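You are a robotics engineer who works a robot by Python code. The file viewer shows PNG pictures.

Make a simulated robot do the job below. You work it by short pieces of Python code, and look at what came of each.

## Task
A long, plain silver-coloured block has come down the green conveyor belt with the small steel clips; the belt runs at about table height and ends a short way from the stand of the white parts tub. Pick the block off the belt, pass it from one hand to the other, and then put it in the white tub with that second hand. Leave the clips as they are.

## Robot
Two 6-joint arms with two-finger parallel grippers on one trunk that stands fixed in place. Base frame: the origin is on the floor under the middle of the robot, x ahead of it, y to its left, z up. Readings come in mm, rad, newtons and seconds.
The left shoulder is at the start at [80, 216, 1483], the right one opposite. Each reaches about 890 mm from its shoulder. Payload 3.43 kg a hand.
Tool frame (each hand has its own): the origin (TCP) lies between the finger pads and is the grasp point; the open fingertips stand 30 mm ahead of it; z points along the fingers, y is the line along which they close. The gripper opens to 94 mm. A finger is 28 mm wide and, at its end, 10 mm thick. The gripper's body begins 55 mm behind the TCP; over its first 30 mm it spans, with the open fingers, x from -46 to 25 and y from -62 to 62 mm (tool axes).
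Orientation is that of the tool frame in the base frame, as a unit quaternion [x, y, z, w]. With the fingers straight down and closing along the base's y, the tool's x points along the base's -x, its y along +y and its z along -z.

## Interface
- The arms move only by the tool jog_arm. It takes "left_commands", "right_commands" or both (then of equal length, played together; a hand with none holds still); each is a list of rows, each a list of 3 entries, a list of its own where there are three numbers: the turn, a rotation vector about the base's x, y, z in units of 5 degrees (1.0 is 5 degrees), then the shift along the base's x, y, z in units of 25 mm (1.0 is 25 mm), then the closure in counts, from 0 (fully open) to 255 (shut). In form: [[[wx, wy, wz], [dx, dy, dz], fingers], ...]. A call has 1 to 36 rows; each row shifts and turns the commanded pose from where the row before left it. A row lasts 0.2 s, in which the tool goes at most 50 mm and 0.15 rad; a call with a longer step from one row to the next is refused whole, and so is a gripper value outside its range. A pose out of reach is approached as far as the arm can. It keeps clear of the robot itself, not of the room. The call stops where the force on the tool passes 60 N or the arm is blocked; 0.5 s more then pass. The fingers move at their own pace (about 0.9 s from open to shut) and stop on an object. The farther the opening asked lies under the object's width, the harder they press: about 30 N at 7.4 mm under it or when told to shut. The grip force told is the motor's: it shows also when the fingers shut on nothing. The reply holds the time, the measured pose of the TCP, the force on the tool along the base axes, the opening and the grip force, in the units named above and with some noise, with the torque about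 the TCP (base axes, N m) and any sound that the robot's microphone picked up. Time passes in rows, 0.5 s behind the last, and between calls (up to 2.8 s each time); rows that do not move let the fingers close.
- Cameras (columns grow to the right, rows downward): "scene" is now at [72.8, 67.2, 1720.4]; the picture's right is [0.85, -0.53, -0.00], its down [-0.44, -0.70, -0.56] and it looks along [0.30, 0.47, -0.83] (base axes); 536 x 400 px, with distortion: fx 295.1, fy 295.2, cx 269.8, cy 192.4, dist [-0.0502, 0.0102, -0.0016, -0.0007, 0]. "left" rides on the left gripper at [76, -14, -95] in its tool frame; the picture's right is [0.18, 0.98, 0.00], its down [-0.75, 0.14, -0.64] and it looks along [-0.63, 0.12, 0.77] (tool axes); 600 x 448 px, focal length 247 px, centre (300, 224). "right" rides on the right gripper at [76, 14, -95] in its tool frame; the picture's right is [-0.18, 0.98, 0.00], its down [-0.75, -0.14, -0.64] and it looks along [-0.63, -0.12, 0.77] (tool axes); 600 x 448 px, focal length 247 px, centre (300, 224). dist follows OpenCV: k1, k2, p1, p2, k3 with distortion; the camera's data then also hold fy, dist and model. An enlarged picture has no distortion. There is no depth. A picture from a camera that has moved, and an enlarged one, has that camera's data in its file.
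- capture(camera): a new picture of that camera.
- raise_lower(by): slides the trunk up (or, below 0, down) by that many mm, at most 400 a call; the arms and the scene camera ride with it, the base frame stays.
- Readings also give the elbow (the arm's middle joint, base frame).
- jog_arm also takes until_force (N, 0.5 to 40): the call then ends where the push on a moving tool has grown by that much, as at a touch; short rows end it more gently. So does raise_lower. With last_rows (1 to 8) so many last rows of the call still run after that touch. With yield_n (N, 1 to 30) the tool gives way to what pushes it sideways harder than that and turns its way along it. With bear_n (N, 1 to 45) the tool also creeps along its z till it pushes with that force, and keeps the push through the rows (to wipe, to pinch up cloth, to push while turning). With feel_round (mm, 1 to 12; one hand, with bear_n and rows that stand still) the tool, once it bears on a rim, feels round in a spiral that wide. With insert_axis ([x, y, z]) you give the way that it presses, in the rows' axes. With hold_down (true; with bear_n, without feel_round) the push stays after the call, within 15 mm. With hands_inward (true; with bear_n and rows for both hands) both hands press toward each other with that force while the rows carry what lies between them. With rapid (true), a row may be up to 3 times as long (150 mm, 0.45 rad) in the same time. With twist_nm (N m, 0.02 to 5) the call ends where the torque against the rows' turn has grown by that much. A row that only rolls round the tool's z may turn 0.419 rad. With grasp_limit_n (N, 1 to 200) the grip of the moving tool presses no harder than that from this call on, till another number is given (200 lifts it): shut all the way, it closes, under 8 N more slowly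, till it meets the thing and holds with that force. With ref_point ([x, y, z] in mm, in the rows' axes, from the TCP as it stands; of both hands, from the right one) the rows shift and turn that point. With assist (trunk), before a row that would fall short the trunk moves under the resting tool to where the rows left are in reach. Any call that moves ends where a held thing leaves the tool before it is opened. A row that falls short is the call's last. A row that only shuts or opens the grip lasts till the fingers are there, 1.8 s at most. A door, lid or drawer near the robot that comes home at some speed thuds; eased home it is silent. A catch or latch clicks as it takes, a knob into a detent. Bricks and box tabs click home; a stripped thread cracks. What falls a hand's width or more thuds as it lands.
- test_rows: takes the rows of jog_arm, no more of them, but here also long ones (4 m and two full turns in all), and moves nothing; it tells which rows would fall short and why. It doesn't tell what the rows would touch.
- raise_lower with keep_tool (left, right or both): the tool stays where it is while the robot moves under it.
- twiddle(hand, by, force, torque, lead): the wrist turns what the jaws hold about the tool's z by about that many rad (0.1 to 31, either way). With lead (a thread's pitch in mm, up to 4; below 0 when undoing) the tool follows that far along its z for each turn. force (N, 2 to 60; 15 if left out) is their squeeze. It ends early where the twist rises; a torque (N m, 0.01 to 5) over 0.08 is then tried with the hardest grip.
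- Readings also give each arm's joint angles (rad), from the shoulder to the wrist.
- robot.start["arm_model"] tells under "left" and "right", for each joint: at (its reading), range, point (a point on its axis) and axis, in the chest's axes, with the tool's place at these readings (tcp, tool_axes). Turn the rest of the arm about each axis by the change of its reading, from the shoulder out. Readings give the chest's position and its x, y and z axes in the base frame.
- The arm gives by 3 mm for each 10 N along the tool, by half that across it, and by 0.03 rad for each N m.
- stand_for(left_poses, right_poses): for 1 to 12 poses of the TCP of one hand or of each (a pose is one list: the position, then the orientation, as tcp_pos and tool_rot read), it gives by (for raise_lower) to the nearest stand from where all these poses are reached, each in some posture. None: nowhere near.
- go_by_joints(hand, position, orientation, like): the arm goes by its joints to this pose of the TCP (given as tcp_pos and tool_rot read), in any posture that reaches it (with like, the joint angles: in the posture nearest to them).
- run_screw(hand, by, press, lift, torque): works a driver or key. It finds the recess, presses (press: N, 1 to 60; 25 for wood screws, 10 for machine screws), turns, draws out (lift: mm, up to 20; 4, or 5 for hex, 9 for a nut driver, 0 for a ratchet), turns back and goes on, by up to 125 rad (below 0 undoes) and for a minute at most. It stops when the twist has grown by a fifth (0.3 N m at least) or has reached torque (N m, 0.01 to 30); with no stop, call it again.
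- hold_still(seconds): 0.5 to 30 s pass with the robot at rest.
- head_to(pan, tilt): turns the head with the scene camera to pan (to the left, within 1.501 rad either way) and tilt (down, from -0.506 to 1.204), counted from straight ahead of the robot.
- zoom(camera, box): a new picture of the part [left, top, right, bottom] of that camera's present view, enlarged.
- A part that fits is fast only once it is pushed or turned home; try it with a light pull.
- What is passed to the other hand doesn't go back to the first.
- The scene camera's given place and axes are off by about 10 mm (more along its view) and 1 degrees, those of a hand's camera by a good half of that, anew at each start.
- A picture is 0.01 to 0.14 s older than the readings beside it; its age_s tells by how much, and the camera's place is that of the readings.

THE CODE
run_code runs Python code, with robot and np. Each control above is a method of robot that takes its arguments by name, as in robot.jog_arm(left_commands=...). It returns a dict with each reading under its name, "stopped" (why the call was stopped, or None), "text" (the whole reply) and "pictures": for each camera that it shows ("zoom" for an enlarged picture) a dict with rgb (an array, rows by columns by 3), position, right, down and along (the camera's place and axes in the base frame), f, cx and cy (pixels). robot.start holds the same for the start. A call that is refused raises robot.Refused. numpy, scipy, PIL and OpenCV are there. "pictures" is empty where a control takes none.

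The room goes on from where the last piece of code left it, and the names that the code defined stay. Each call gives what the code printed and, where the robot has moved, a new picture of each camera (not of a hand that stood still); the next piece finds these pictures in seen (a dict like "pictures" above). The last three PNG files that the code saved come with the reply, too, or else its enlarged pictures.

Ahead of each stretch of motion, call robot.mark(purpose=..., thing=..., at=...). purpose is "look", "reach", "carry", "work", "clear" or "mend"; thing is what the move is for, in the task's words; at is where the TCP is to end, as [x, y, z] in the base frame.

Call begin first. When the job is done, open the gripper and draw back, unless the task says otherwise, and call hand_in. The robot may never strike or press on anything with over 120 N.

Request:
begin()

```text
The code runs in /workdir/runs/start0.
clock: 0.0
left_tcp_pos: [682.7, 215.9, 1170.1]
left_tool_rot: [0.002, 1.0, 0.0, 0.0]
left_wrist_force: [-0.2, -0.4, 0.3]
left_wrist_torque: [0.02, 0.01, 0.01]
left_gripper_width: 93.9
left_grasp_force: 0.1
left_joint angles: [0.0, 0.86, 0.0, 1.15, 0.0, -2.011, -0.002]
left_elbow: [378.9, 215.0, 1276.6]
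right_tcp_pos: [682.8, -215.5, 1162.5]
right_tool_rot: [-0.001, 1.0, 0.0, 0.001]
right_wrist_force: [-0.1, 0.4, -0.6]
right_wrist_torque: [-0.01, 0.0, 0.03]
right_gripper_width: 94.1
right_grasp_force: 0.0
right_joint angles: [0.0, 0.852, 0.0, 1.14, 0.0, -1.991, -0.002]
right_elbow: [374.5, -214.1, 1271.2]
trunk travel left (down, up): [-814.0, 26.0]
chest position: [0.3, -0.7, 1483.7]
chest axes: [[1.0, 0.0, -0.0004], [0.0, 1.0, 0.0], [0.0004, 0.0, 1.0]]
head pan, tilt: [1.011, 0.977]
at 0 s; pictures: scene, right, left
```

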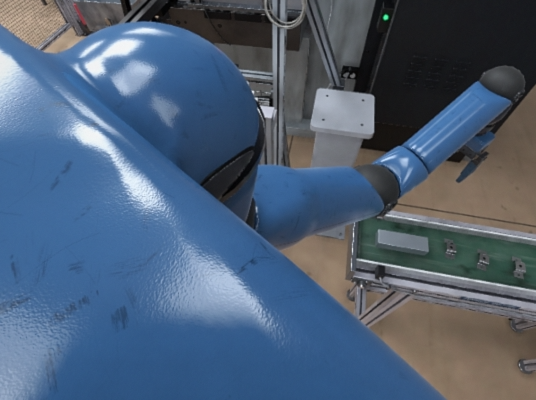

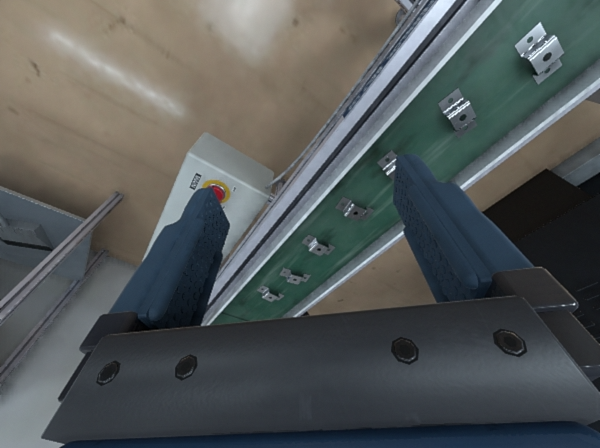

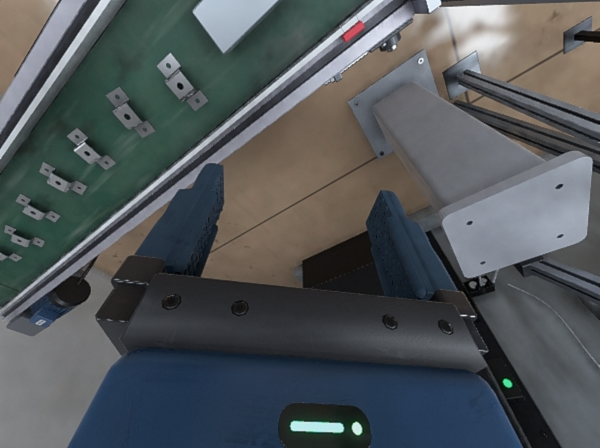

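```python
import json
s=robot.start
for k,v in s.items():
    if k not in('pictures','text'): print(k, v)
for k,p in s['pictures'].items():
    print(k,{a:b for a,b in p.items() if a!='rgb'})
r=robot.zoom(camera='scene',box=[340,190,474,290])
print(r['text'])
print({a:b for a,b in r['pictures']['zoom'].items() if a!='rgb'})
z0=r['pictures']['zoom']
r=robot.zoom(camera='scene',box=[200,40,400,190])
```

```text
stopped None
clock 0.0
left_tcp_pos [682.7, 215.9, 1170.1]
left_tool_rot [0.002, 1.0, 0.0, 0.0]
left_wrist_force [-0.2, -0.4, 0.3]
left_wrist_torque [0.02, 0.01, 0.01]
left_gripper_width 93.9
left_grasp_force 0.1
left_joint angles [0.0, 0.86, 0.0, 1.15, 0.0, -2.011, -0.002]
left_elbow [378.9, 215.0, 1276.6]
right_tcp_pos [682.8, -215.5, 1162.5]
right_tool_rot [-0.001, 1.0, 0.0, 0.001]
right_wrist_force [-0.1, 0.4, -0.6]
right_wrist_torque [-0.01, 0.0, 0.03]
right_gripper_width 94.1
right_grasp_force 0.0
right_joint angles [0.0, 0.852, 0.0, 1.14, 0.0, -1.991, -0.002]
right_elbow [374.5, -214.1, 1271.2]
trunk travel left (down, up) [-814.0, 26.0]
chest position [0.3, -0.7, 1483.7]
chest axes [[1.0, 0.0, -0.0004], [0.0, 1.0, 0.0], [0.0004, 0.0, 1.0]]
head pan, tilt [1.011, 0.977]
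arm_model {'left': {'at': [0.0, 0.86062, 0.0, 1.1493, -0.00087, -2.00992, -0.00209], 'range': [[-1.8675, 1.8675], [-1.15192, 2.16421], [0.0, 0.0], [0.03491, 2.56563], [-2.86234, 2.86234], [-2.00713, 2.00713], [-3.00197, 3.00197]], 'point': [[79.4, 215.6, 102.1], [79.5, 215.6, 0.2], [161.9, 215.6, -70.6], [378.5, 215.6, -207.9], [486.2, 215.6, -198.1], [681.6, 215.6, -106.2], [681.7, 215.7, -176.2]], 'axis': [[-0.0004, 0.0, 1.0], [0.0, -1.0, 0.0], [0.0, 0.0, 0.0], [0.0, -1.0, 0.0], [-0.905, 0.0, -0.4255], [0.0003, -1.0, -0.0007], [-0.0005, -0.0007, 1.0]], 'slides': [False, False, False, False, False, False, False], 'tcp': [681.7, 215.8, -311.2], 'tool_axes': [[-1.0, 0.0017, -0.0005], [0.0017, 1.0, 0.0007], [0.0005, 0.0007, -1.0]]}, 'right': {'at': [0.0, 0.85172, 0.0, 1.1397, -0.00052, -1.99125, -0.0014], 'range': [[-1.8675, 1.8675], [-1.15192, 2.16421], [0.0, 0.0], [0.03491, 2.56563], [-2.86234, 2.86234], [-2.00713, 2.00713], [-3.00197, 3.00197]], 'point': [[79.4, -215.6, 102.1], [79.5, -215.6, 0.2], [161.3, -215.6, -71.4], [376.6, -215.6, -210.5], [484.5, -215.7, -202.8], [681.6, -215.7, -114.6], [681.6, -215.7, -184.6]], 'axis': [[0.0004, 0.0, -1.0], [-0.0001, -1.0, 0.0], [0.0, 0.0, 0.0], [-0.0001, -1.0, 0.0], [0.9127, -0.0001, 0.4086], [-0.0002, -1.0, 0.0004], [0.0005, -0.0004, -1.0]], 'slides': [False, False, False, False, False, False, False], 'tcp': [681.7, -215.8, -319.6], 'tool_axes': [[-1.0, -0.0012, -0.0005], [-0.0012, 1.0, -0.0004], [0.0005, -0.0004, -1.0]]}}
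scene {'position': array([  72.8,   67.2, 1720.4]), 'right': array([ 8.467e-01, -5.320e-01, -3.000e-04]), 'down': array([-0.4415, -0.7023, -0.5585]), 'along': array([ 0.2969,  0.473 , -0.8295]), 'f': 295.1, 'cx': 269.8, 'cy': 192.4, 'fy': 295.2, 'dist': array([-0.0502,  0.0102, -0.0016, -0.0007,  0.    ]), 'model': 'radial', 'age_s': 0.055}
right {'position': array([ 606.3, -201.8, 1257. ]), 'right': array([1.825e-01, 9.832e-01, 4.000e-04]), 'down': array([ 0.7539, -0.1403,  0.6419]), 'along': array([ 0.6311, -0.1169, -0.7668]), 'f': 247.1, 'cx': 300.0, 'cy': 224.0, 'age_s': 0.04}
left {'position': array([ 605.1,  203. , 1265.6]), 'right': array([-1.839e-01,  9.829e-01, -8.000e-04]), 'down': array([0.7532, 0.1415, 0.6424]), 'along': array([ 0.6317,  0.1176, -0.7663]), 'f': 247.1, 'cx': 300.0, 'cy': 224.0, 'age_s': 0.052}
3.82 times; it has an f, cx and cy of its own
{'position': array([  72.8,   67.2, 1720.4]), 'right': array([ 8.467e-01, -5.320e-01, -3.000e-04]), 'down': array([-0.4415, -0.7023, -0.5585]), 'along': array([ 0.2969,  0.473 , -0.8295]), 'f': 1128.4, 'cx': -269.3, 'cy': 9.4, 'age_s': 0.055}
at 0 s; pictures: 002_zoom.png, 003_zoom.png
```

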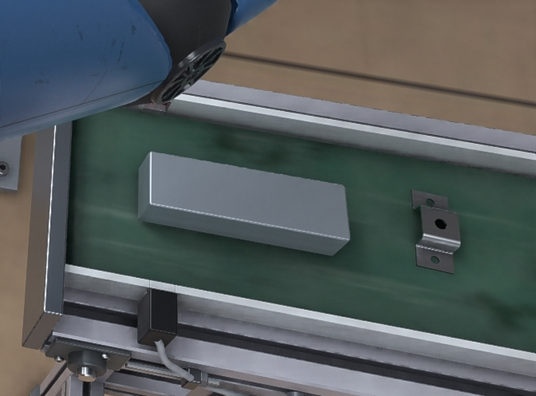

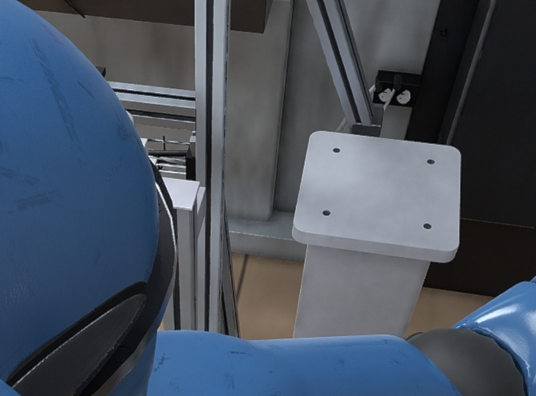

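```python
from PIL import Image
import cv2
r=robot.zoom(camera='left',box=[170,0,320,112]); zl=r['pictures']['zoom']
r=robot.zoom(camera='scene',box=[230,85,330,185]); zt=r['pictures']['zoom']
r=robot.zoom(camera='scene',box=[358,208,448,275]); zb=r['pictures']['zoom']
for z in (zl,zt,zb): print({a:b for a,b in z.items() if a!='rgb'}, z['rgb'].shape)
```

```text
{'position': array([ 605.1,  203. , 1265.6]), 'right': array([-1.839e-01,  9.829e-01, -8.000e-04]), 'down': array([0.7532, 0.1415, 0.6424]), 'along': array([ 0.6317,  0.1176, -0.7663]), 'f': 988.4, 'cx': 520.0, 'cy': 896.0, 'age_s': 0.052} (448, 600, 3)
{'position': array([  72.8,   67.2, 1720.4]), 'right': array([ 8.467e-01, -5.320e-01, -3.000e-04]), 'down': array([-0.4415, -0.7023, -0.5585]), 'along': array([ 0.2969,  0.473 , -0.8295]), 'f': 1158.9, 'cx': 227.2, 'cy': 424.5, 'age_s': 0.055} (396, 536, 3)
{'position': array([  72.8,   67.2, 1720.4]), 'right': array([ 8.467e-01, -5.320e-01, -3.000e-04]), 'down': array([-0.4415, -0.7023, -0.5585]), 'along': array([ 0.2969,  0.473 , -0.8295]), 'f': 1686.1, 'cx': -506.7, 'cy': -89.4, 'age_s': 0.055} (396, 536, 3)
at 0 s; pictures: 004_zoom.png, 005_zoom.png, 006_zoom.png
```

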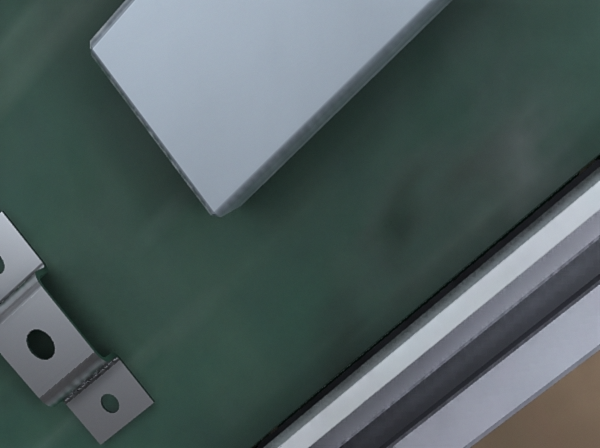

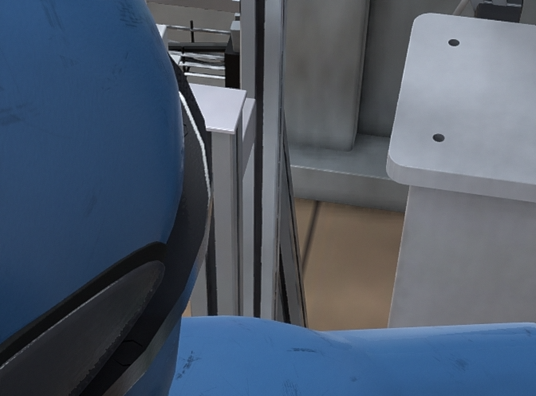

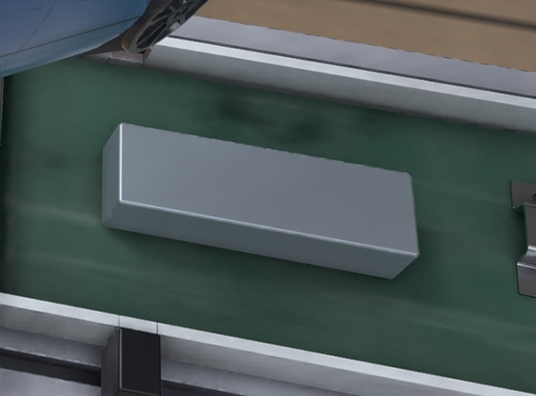

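```python
from scipy.spatial.transform import Rotation as R
def ray(p,u,v):
    if 'dist' in p:
        K=np.array([[p['f'],0,p['cx']],[0,p.get('fy',p['f']),p['cy']],[0,0,1]])
        x,y=cv2.undistortPoints(np.array([[[u,v]]],float),K,np.array(p['dist']))[0,0]
    else:
        x,y=(u-p['cx'])/p['f'],(v-p['cy'])/p['f']
    d=np.array(p['along'])+x*np.array(p['right'])+y*np.array(p['down'])
    return np.array(p['position'],float),d/np.linalg.norm(d)
def atz(p,u,v,z):
    o,d=ray(p,u,v); return o+d*(z-o[2])/d[2]
def tri(*obs):
    A=np.zeros((3,3));b=np.zeros(3);rs=[]
    for p,u,v in obs:
        o,d=ray(p,u,v);M=np.eye(3)-np.outer(d,d);A+=M;b+=M@o;rs.append((o,M))
    x=np.linalg.solve(A,b)
    return x,[round(float(np.linalg.norm(M@(x-o))),1) for o,M in rs]
def proj(p,X):
    q=np.array(X,float)-p['position']; z=q@p['along']; x=q@p['right']/z; y=q@p['down']/z
    if 'dist' in p:
        k1,k2,p1,p2,k3=p['dist']; r2=x*x+y*y; f=1+k1*r2+k2*r2*r2
        x,y=x*f+2*p1*x*y+p2*(r2+2*x*x), y*f+p1*(r2+2*y*y)+2*p2*x*y
    return np.array([p['cx']+p['f']*x,p['cy']+p.get('fy',p['f'])*y])
np.set_printoptions(precision=3,suppress=True)
print(tri((zb,411,174),(zl,215,213)))
print(tri((zb,418,254),(zl,92,47)))
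S=robot.start['pictures']
print('clip top hole',tri((z0,441,223),(zl,41,344)))
print('clip far hole',tri((z0,430,201),(zl,110,403)))
for z in (840,860,880):
    P=[atz(zb,*uv,z) for uv in [(121,124),(411,174),(418,254),(120,202)]]
    print(z,P,[np.linalg.norm(P[i]-P[(i+1)%4]) for i in range(4)])
for k in S: Image.fromarray(S[k]['rgb']).resize((S[k]['rgb'].shape[1]*2,S[k]['rgb'].shape[0]*2),Image.LANCZOS).save(f's_{k}.png')
```

```text
(array([648.714, 129.335, 953.27 ]), [0.5, 0.5])
(array([620.947,  99.115, 949.309]), [0.8, 0.8])
clip top hole (array([694.051,  73.442, 938.81 ]), [2.6, 2.6])
clip far hole (array([709.338,  89.466, 929.768]), [2.3, 2.3])
840 [array([616.737, 249.149, 840.   ]), array([734.14 , 137.998, 840.   ]), array([699.294, 102.852, 840.   ]), array([581.67 , 213.489, 840.   ])] [np.float64(161.67212801781244), np.float64(49.491750562047464), np.float64(161.48055943045878), np.float64(50.01360017476751)]
860 [array([604.381, 245.016, 860.   ]), array([719.116, 136.39 , 860.   ]), array([685.062, 102.042, 860.   ]), array([570.11 , 210.166, 860.   ])] [np.float64(157.99943087974302), np.float64(48.36744909539475), np.float64(157.81221414580511), np.float64(48.877443878202996)]
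880 [array([592.024, 240.883, 880.   ]), array([704.092, 134.781, 880.   ]), array([670.83 , 101.232, 880.   ]), array([558.55 , 206.842, 880.   ])] [np.float64(154.32673374167385), np.float64(47.24314762874226), np.float64(154.1438688611513), np.float64(47.74128758163855)]
at 0 s; pictures: s_scene.png, s_right.png, s_left.png
```

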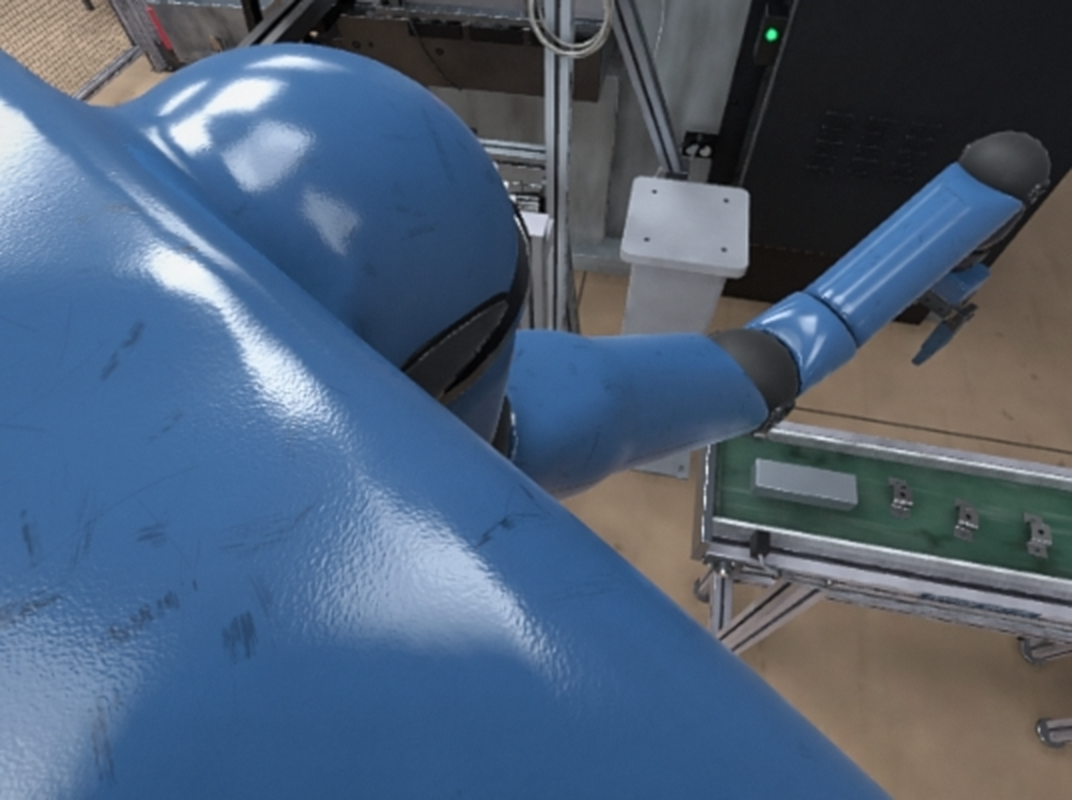

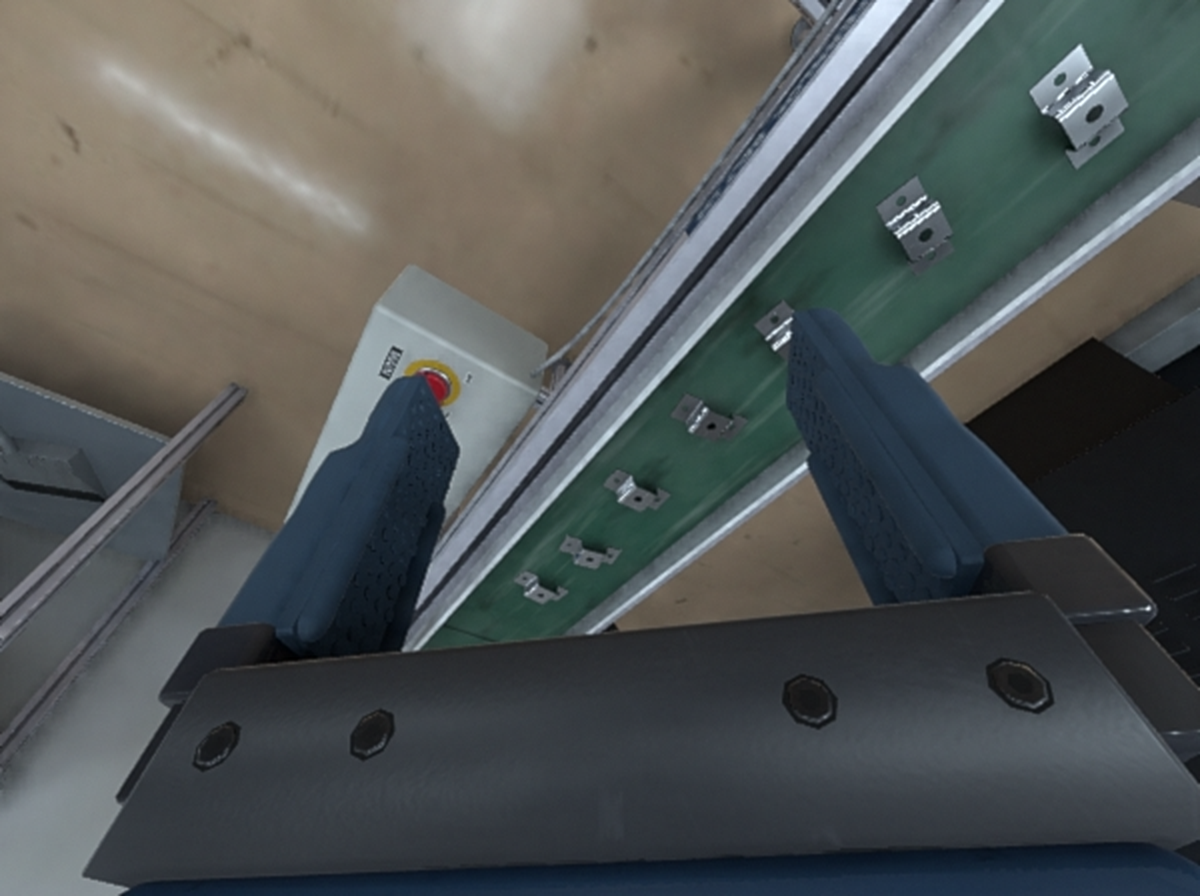

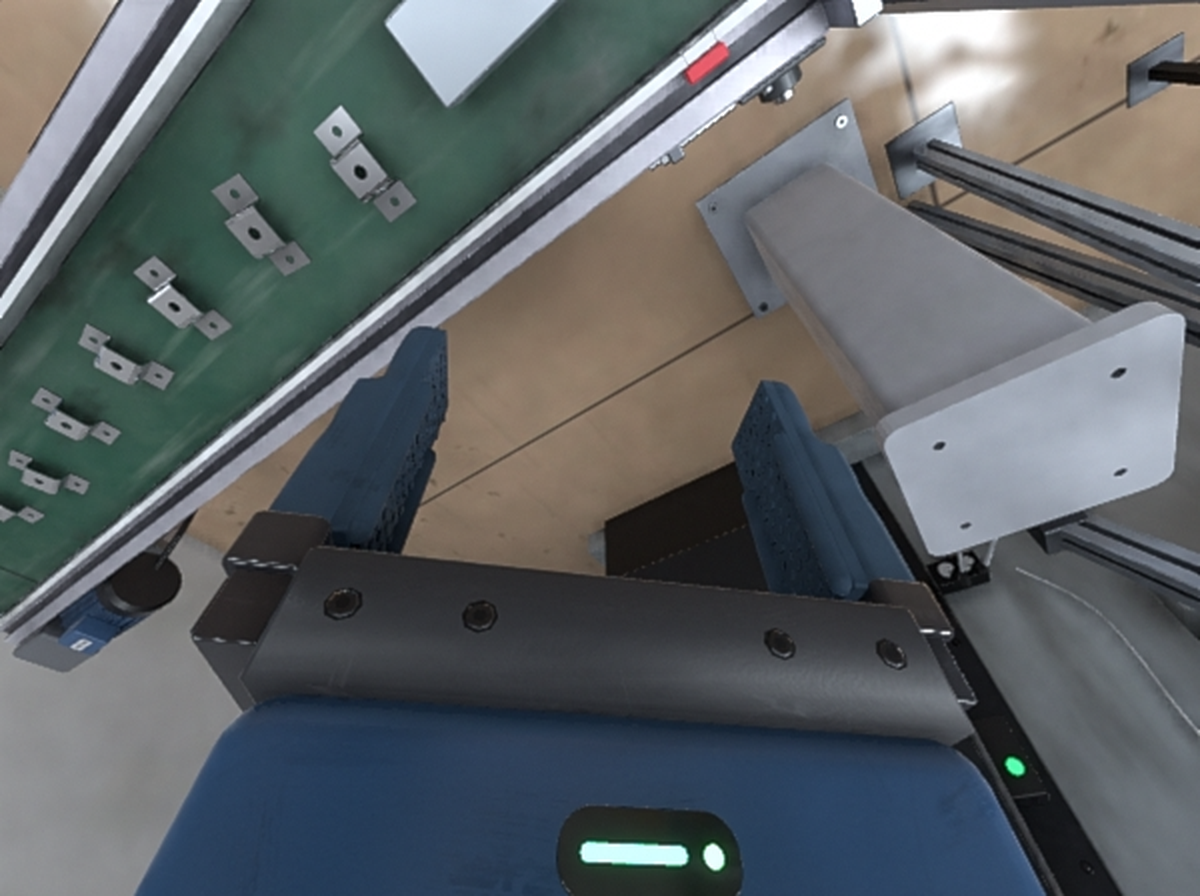

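```python
robot.mark(purpose='look',thing='white tub',at=robot.start['left_tcp_pos'])
r=robot.head_to(pan=0.15,tilt=1.0)
print(r['text'])
def big(p,name,k=2):
    a=p['rgb'];Image.fromarray(a).resize((a.shape[1]*k,a.shape[0]*k),Image.LANCZOS).save(name)
sc1=robot.capture(camera='scene')['pictures']['scene']
print({a:b for a,b in sc1.items() if a!='rgb'})
big(sc1,'sc1.png')
```

```text
clock: 1.6
left_tcp_pos: [682.6, 215.9, 1170.1]
left_tool_rot: [0.002, 1.0, 0.0, 0.0]
left_wrist_force: [0.3, -0.2, 0.2]
left_wrist_torque: [0.02, -0.01, 0.03]
left_gripper_width: 93.9
left_grasp_force: 0.0
left_joint angles: [0.0, 0.86, 0.0, 1.15, 0.0, -2.011, -0.002]
left_elbow: [378.9, 215.0, 1276.6]
right_tcp_pos: [682.8, -215.5, 1162.5]
right_tool_rot: [-0.001, 1.0, 0.0, 0.001]
right_wrist_force: [-0.5, -0.1, -0.4]
right_wrist_torque: [-0.01, 0.01, -0.02]
right_gripper_width: 94.1
right_grasp_force: 0.0
right_joint angles: [0.0, 0.852, 0.0, 1.14, 0.0, -1.991, -0.002]
right_elbow: [374.5, -214.1, 1271.2]
trunk travel left (down, up): [-814.0, 26.0]
chest position: [0.3, -0.7, 1483.7]
chest axes: [[1.0, 0.0, -0.0004], [0.0, 1.0, 0.0], [0.0004, 0.0, 1.0]]
head pan, tilt: [0.152, 1.002]
{'position': array([ 107.4,   11.6, 1718.5]), 'right': array([ 0.15 , -0.989, -0.   ]), 'down': array([-0.833, -0.127, -0.539]), 'along': array([ 0.532,  0.081, -0.843]), 'f': 295.1, 'cx': 269.8, 'cy': 192.4, 'fy': 295.2, 'dist': array([-0.05 ,  0.01 , -0.002, -0.001,  0.   ]), 'model': 'radial', 'age_s': 0.032}
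at 2 s; pictures: scene, sc1.png
```

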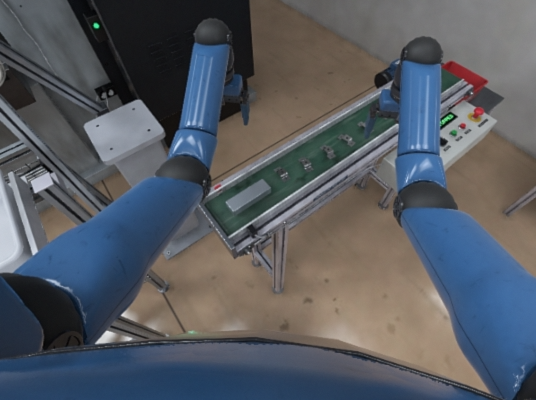

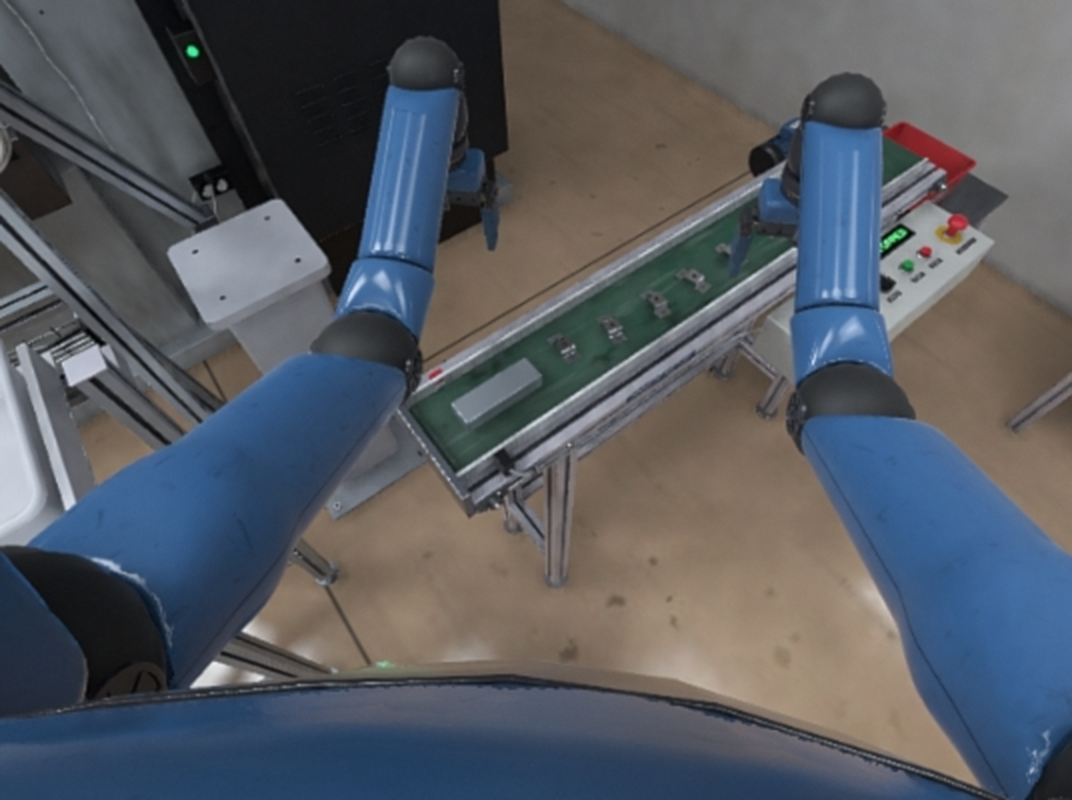

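```python
zt2=robot.zoom(camera='scene',box=[0,150,160,290])['pictures']['zoom']
zb2=robot.zoom(camera='scene',box=[203,162,293,229])['pictures']['zoom']
zp=robot.zoom(camera='scene',box=[400,60,510,170])['pictures']['zoom']
```

```text
at 2 s; pictures: 010_zoom.png, 011_zoom.png, 012_zoom.png
```

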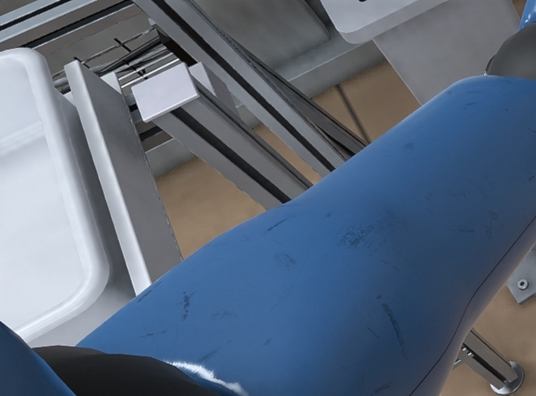

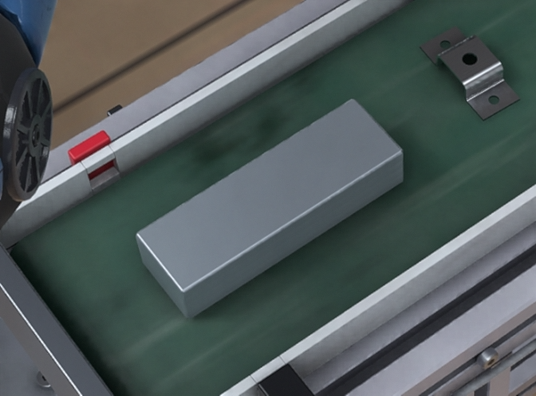

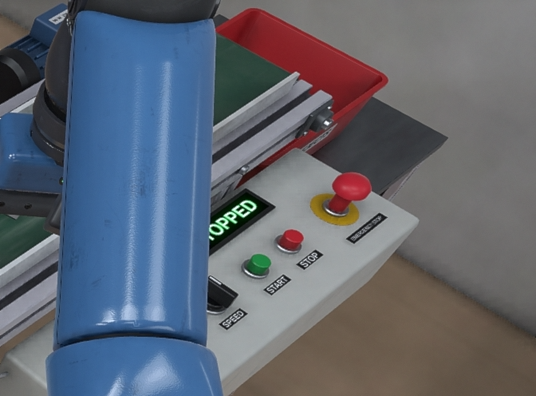

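```python
print('B',tri((zb,411,174),(zl,215,213),(zb2,352,99)))
print('C',tri((zb,418,254),(zl,92,47),(zb2,402,150)))
print('B',tri((zl,215,213),(zb2,352,99)))
print('C',tri((zl,92,47),(zb2,402,150)))
for z in (950,):
    P=[atz(zb2,*uv,z) for uv in [(136,234),(352,99),(402,150),(184,292)]]
    print(z,P,[np.linalg.norm(P[i]-P[(i+1)%4]) for i in range(4)])
    for h in (30,35,40,45): print(h,proj(zb2,P[3]-[0,0,h]),proj(zb2,P[2]-[0,0,h]))
    P=[atz(zb,*uv,z) for uv in [(121,124),(411,174),(418,254),(120,202)]]
    print(P)
    for h in (30,35,40,45): print(h,proj(zb,P[3]-[0,0,h]),proj(zb,P[2]-[0,0,h]))
# clips from both hand cams
print('clip1 top',tri((S['left'],180.3,86),(S['right'],547,56.5)), tri((S['left'],180.3,86),(S['right'],547,56.5),(zb2,469,59)))
print('clip1 near',tri((S['left'],168.5,65.5),(S['right'],530,39.3)),tri((S['left'],168.5,65.5),(S['right'],530,39.3),(zb2,493,99)))
print('clip2 top',tri((S['left'],127,116.5),(S['right'],462.5,117.3)))
print('clip2 near',tri((S['left'],117,96.5),(S['right'],450.5,100)))
# pedestal
print('ped',tri((S['left'],469.5,222),(sc1,148.5,130)),tri((S['left'],559.5,186),(sc1,111,148.5)))
print('cap',tri((zt,245,91),(zt2,184,63)),tri((zt,235,131),(zt2,198,95)))
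for z in (800,900,1000,1100):
    print(z,[atz(zt2,*uv,z) for uv in [(35,48),(110,280),(20,340),(72,62),(150,285),(184,63)]])
print('foot',atz(zt2,505,380,0), atz(S['left'],465,75,0),atz(S['left'],578,35,0))
```

```text
B (array([651.422, 125.103, 941.121]), [7.0, 2.2, 7.5])
C (array([622.756,  93.948, 938.882]), [6.9, 2.9, 7.8])
B (array([653.236, 122.018, 928.843]), [2.4, 2.4])
C (array([623.415,  90.187, 928.401]), [3.3, 3.3])
950 [array([539.813, 213.151, 950.   ]), array([640.302, 117.26 , 950.   ]), array([611.655,  85.608, 950.   ]), array([510.254, 181.408, 950.   ])] [np.float64(138.89927110274073), np.float64(42.691332061790774), np.float64(139.4984708919083), np.float64(43.37393187881312)]
30 [190.057 320.094] [401.95 180.52]
35 [191.02 324.61] [401.928 185.435]
40 [191.974 329.085] [401.906 190.306]
45 [192.919 333.518] [401.885 195.135]
[array([548.776, 226.416, 950.   ]), array([651.51 , 129.152, 950.   ]), array([621.018,  98.397, 950.   ]), array([518.09 , 195.211, 950.   ])]
30 [101.788 226.54 ] [390.637 277.445]
35 [ 98.859 230.488] [386.239 281.213]
40 [ 95.958 234.397] [381.884 284.946]
45 [ 93.085 238.27 ] [377.571 288.641]
clip1 top (array([694.32 ,  68.665, 919.65 ]), [3.0, 3.0]) (array([694.725,  64.987, 921.987]), [4.7, 4.2, 5.6])
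clip1 near (array([676.508,  52.252, 907.204]), [3.5, 3.5]) (array([677.122,  48.616, 910.012]), [5.0, 4.8, 5.7])
clip2 top (array([747.784,  -8.233, 915.543]), [2.1, 2.1])
clip2 near (array([727.357, -21.988, 903.518]), [2.7, 2.7])
ped (array([870.291, 622.037, 858.577]), [1.9, 1.9]) (array([756.825, 733.014, 858.986]), [0.2, 0.2])
cap (array([ 527.935,  763.018, 1014.132]), [6.8, 6.8]) (array([ 481.615,  707.108, 1031.437]), [6.9, 6.9])
800 [array([ 640.545, 1207.294,  800.   ]), array([333.936, 886.5  , 800.   ]), array([251.31 , 944.968, 800.   ]), array([ 625.631, 1138.683,  800.   ]), array([335.365, 835.18 , 800.   ]), array([647.989, 979.989, 800.   ])]
900 [array([ 582.499, 1077.115,  900.   ]), array([309.272, 791.247, 900.   ]), array([235.642, 843.349, 900.   ]), array([ 569.209, 1015.974,  900.   ]), array([310.545, 745.514, 900.   ]), array([589.134, 874.557, 900.   ])]
1000 [array([ 524.454,  946.936, 1000.   ]), array([ 284.608,  695.993, 1000.   ]), array([ 219.974,  741.73 , 1000.   ]), array([ 512.788,  893.265, 1000.   ]), array([ 285.726,  655.848, 1000.   ]), array([ 530.278,  769.126, 1000.   ])]
1100 [array([ 466.409,  816.757, 1100.   ]), array([ 259.945,  600.74 , 1100.   ]), array([ 204.306,  640.112, 1100.   ]), array([ 456.367,  770.556, 1100.   ]), array([ 260.907,  566.183, 1100.   ]), array([ 471.422,  663.694, 1100.   ])]
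foot [453.059 691.627   0.   ] [665.108 958.067   0.   ] [ 452.954 1324.426    0.   ]
at 2 s; pictures: none, as the robot has not moved
```

```python
zlc=robot.zoom(camera='left',box=[0,40,280,250])['pictures']['zoom']
zrc=robot.zoom(camera='right',box=[420,10,600,145])['pictures']['zoom']
zsc=robot.zoom(camera='scene',box=[268,108,378,190])['pictures']['zoom']
big(zlc,'a.png');big(zrc,'b.png');big(zsc,'c.png')
```

```text
at 2 s; pictures: a.png, b.png, c.png
```

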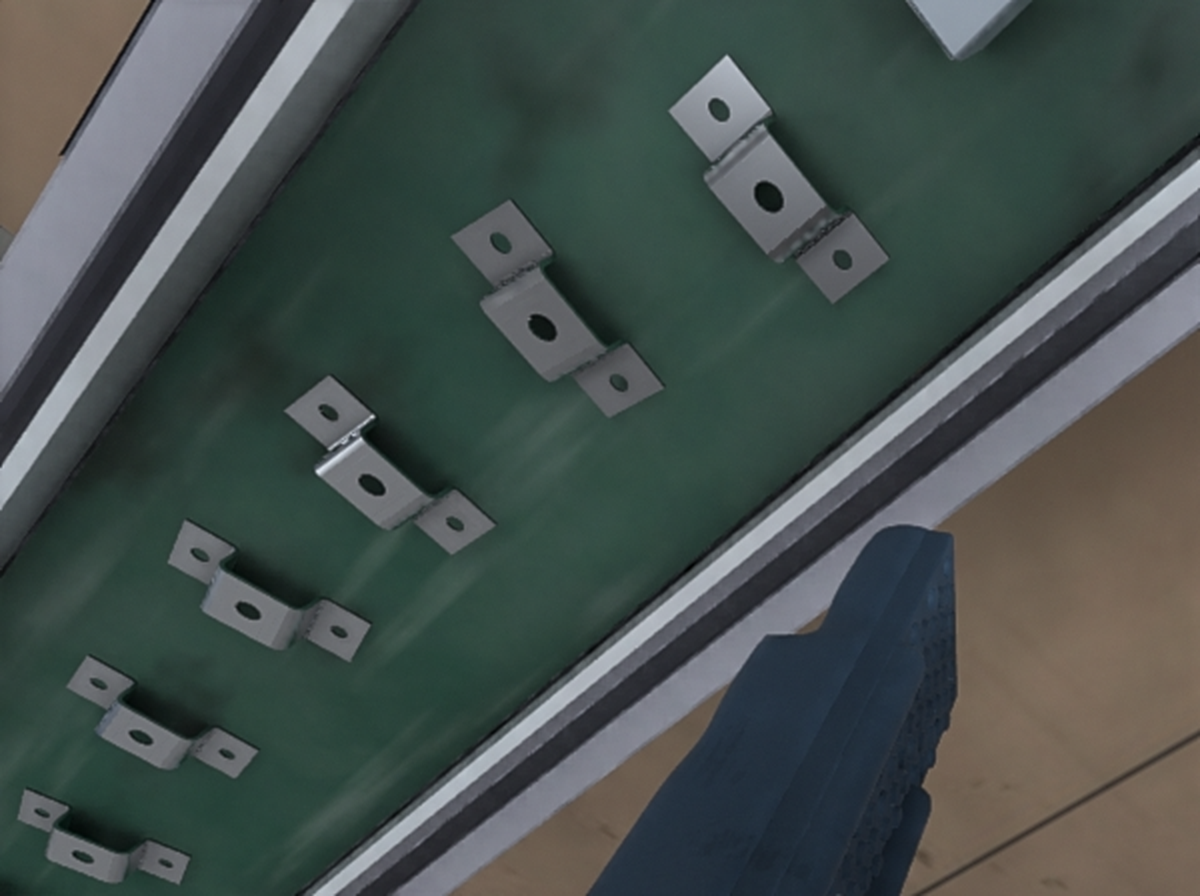

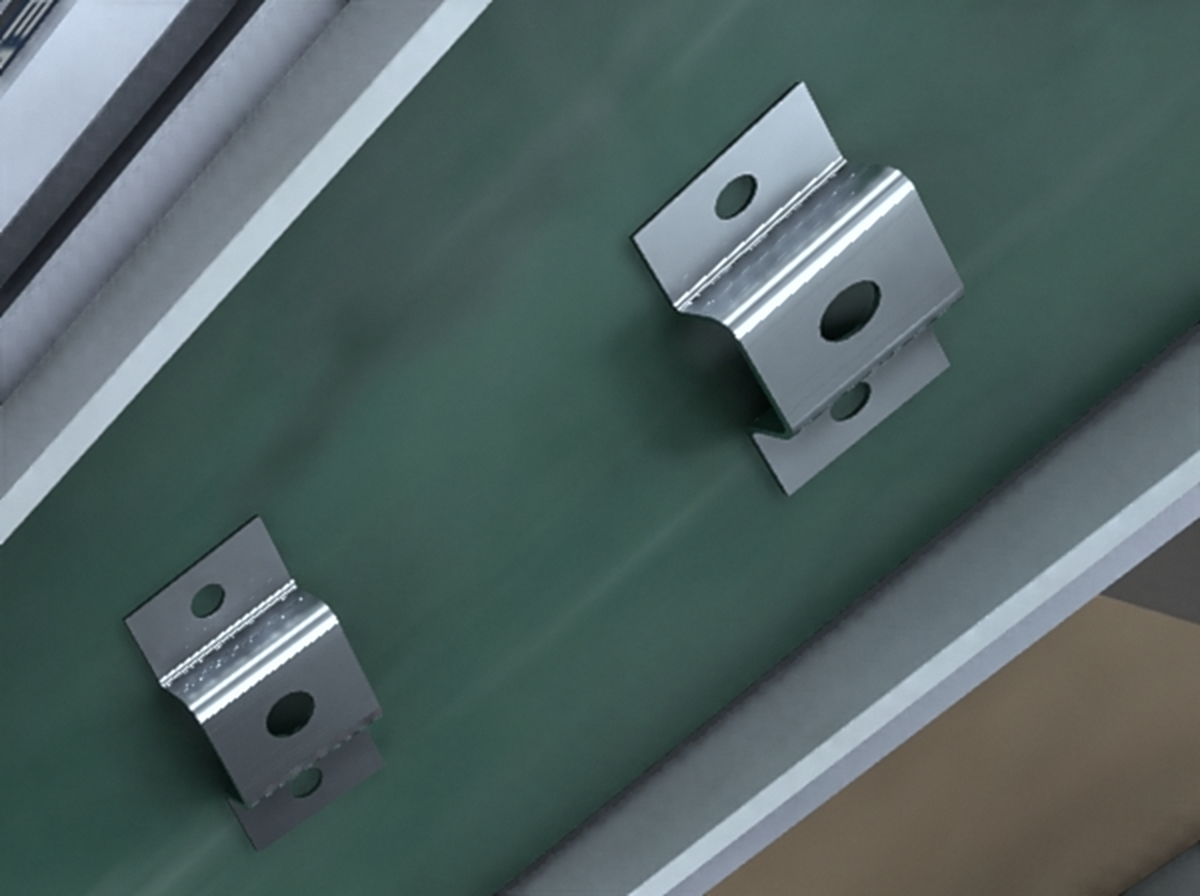

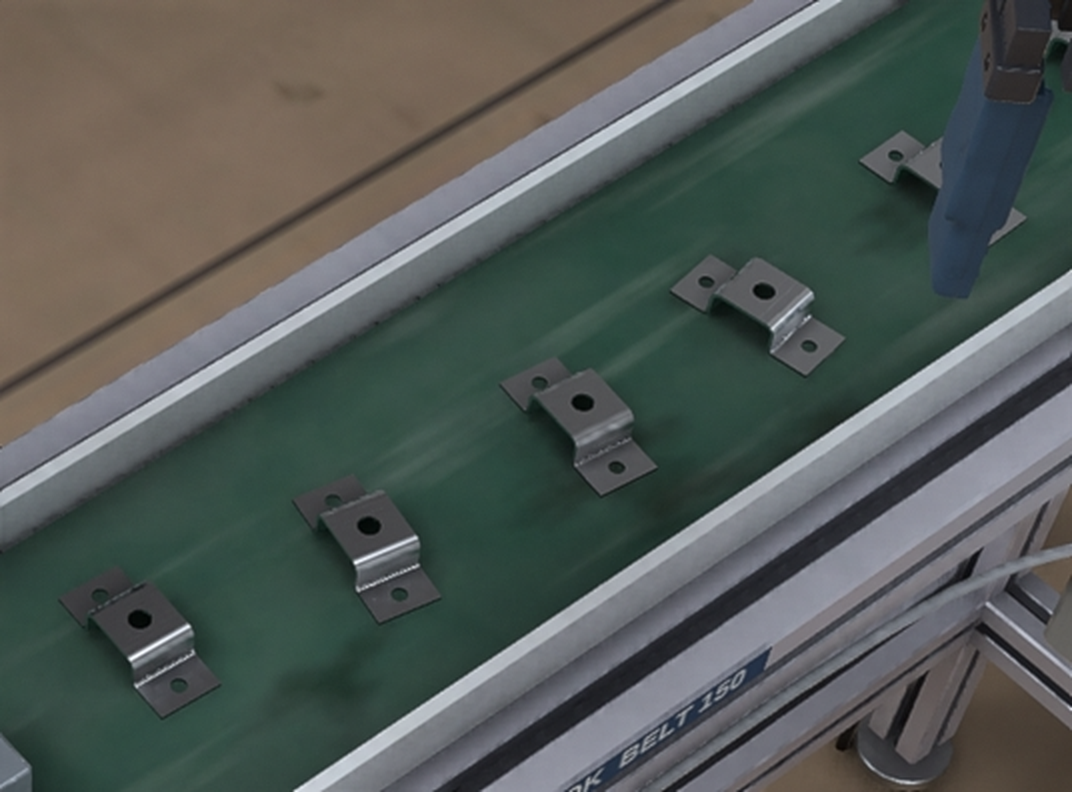

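```python
zrc2=robot.zoom(camera='right',box=[240,140,460,305])['pictures']['zoom']
zsf=robot.zoom(camera='scene',box=[200,65,290,132])['pictures']['zoom']
zsp=robot.zoom(camera='scene',box=[60,90,190,270])['pictures']['zoom']
big(zrc2,'a.png');big(zsf,'b.png');big(zsp,'c.png')
```

```text
at 2 s; pictures: a.png, b.png, c.png
```

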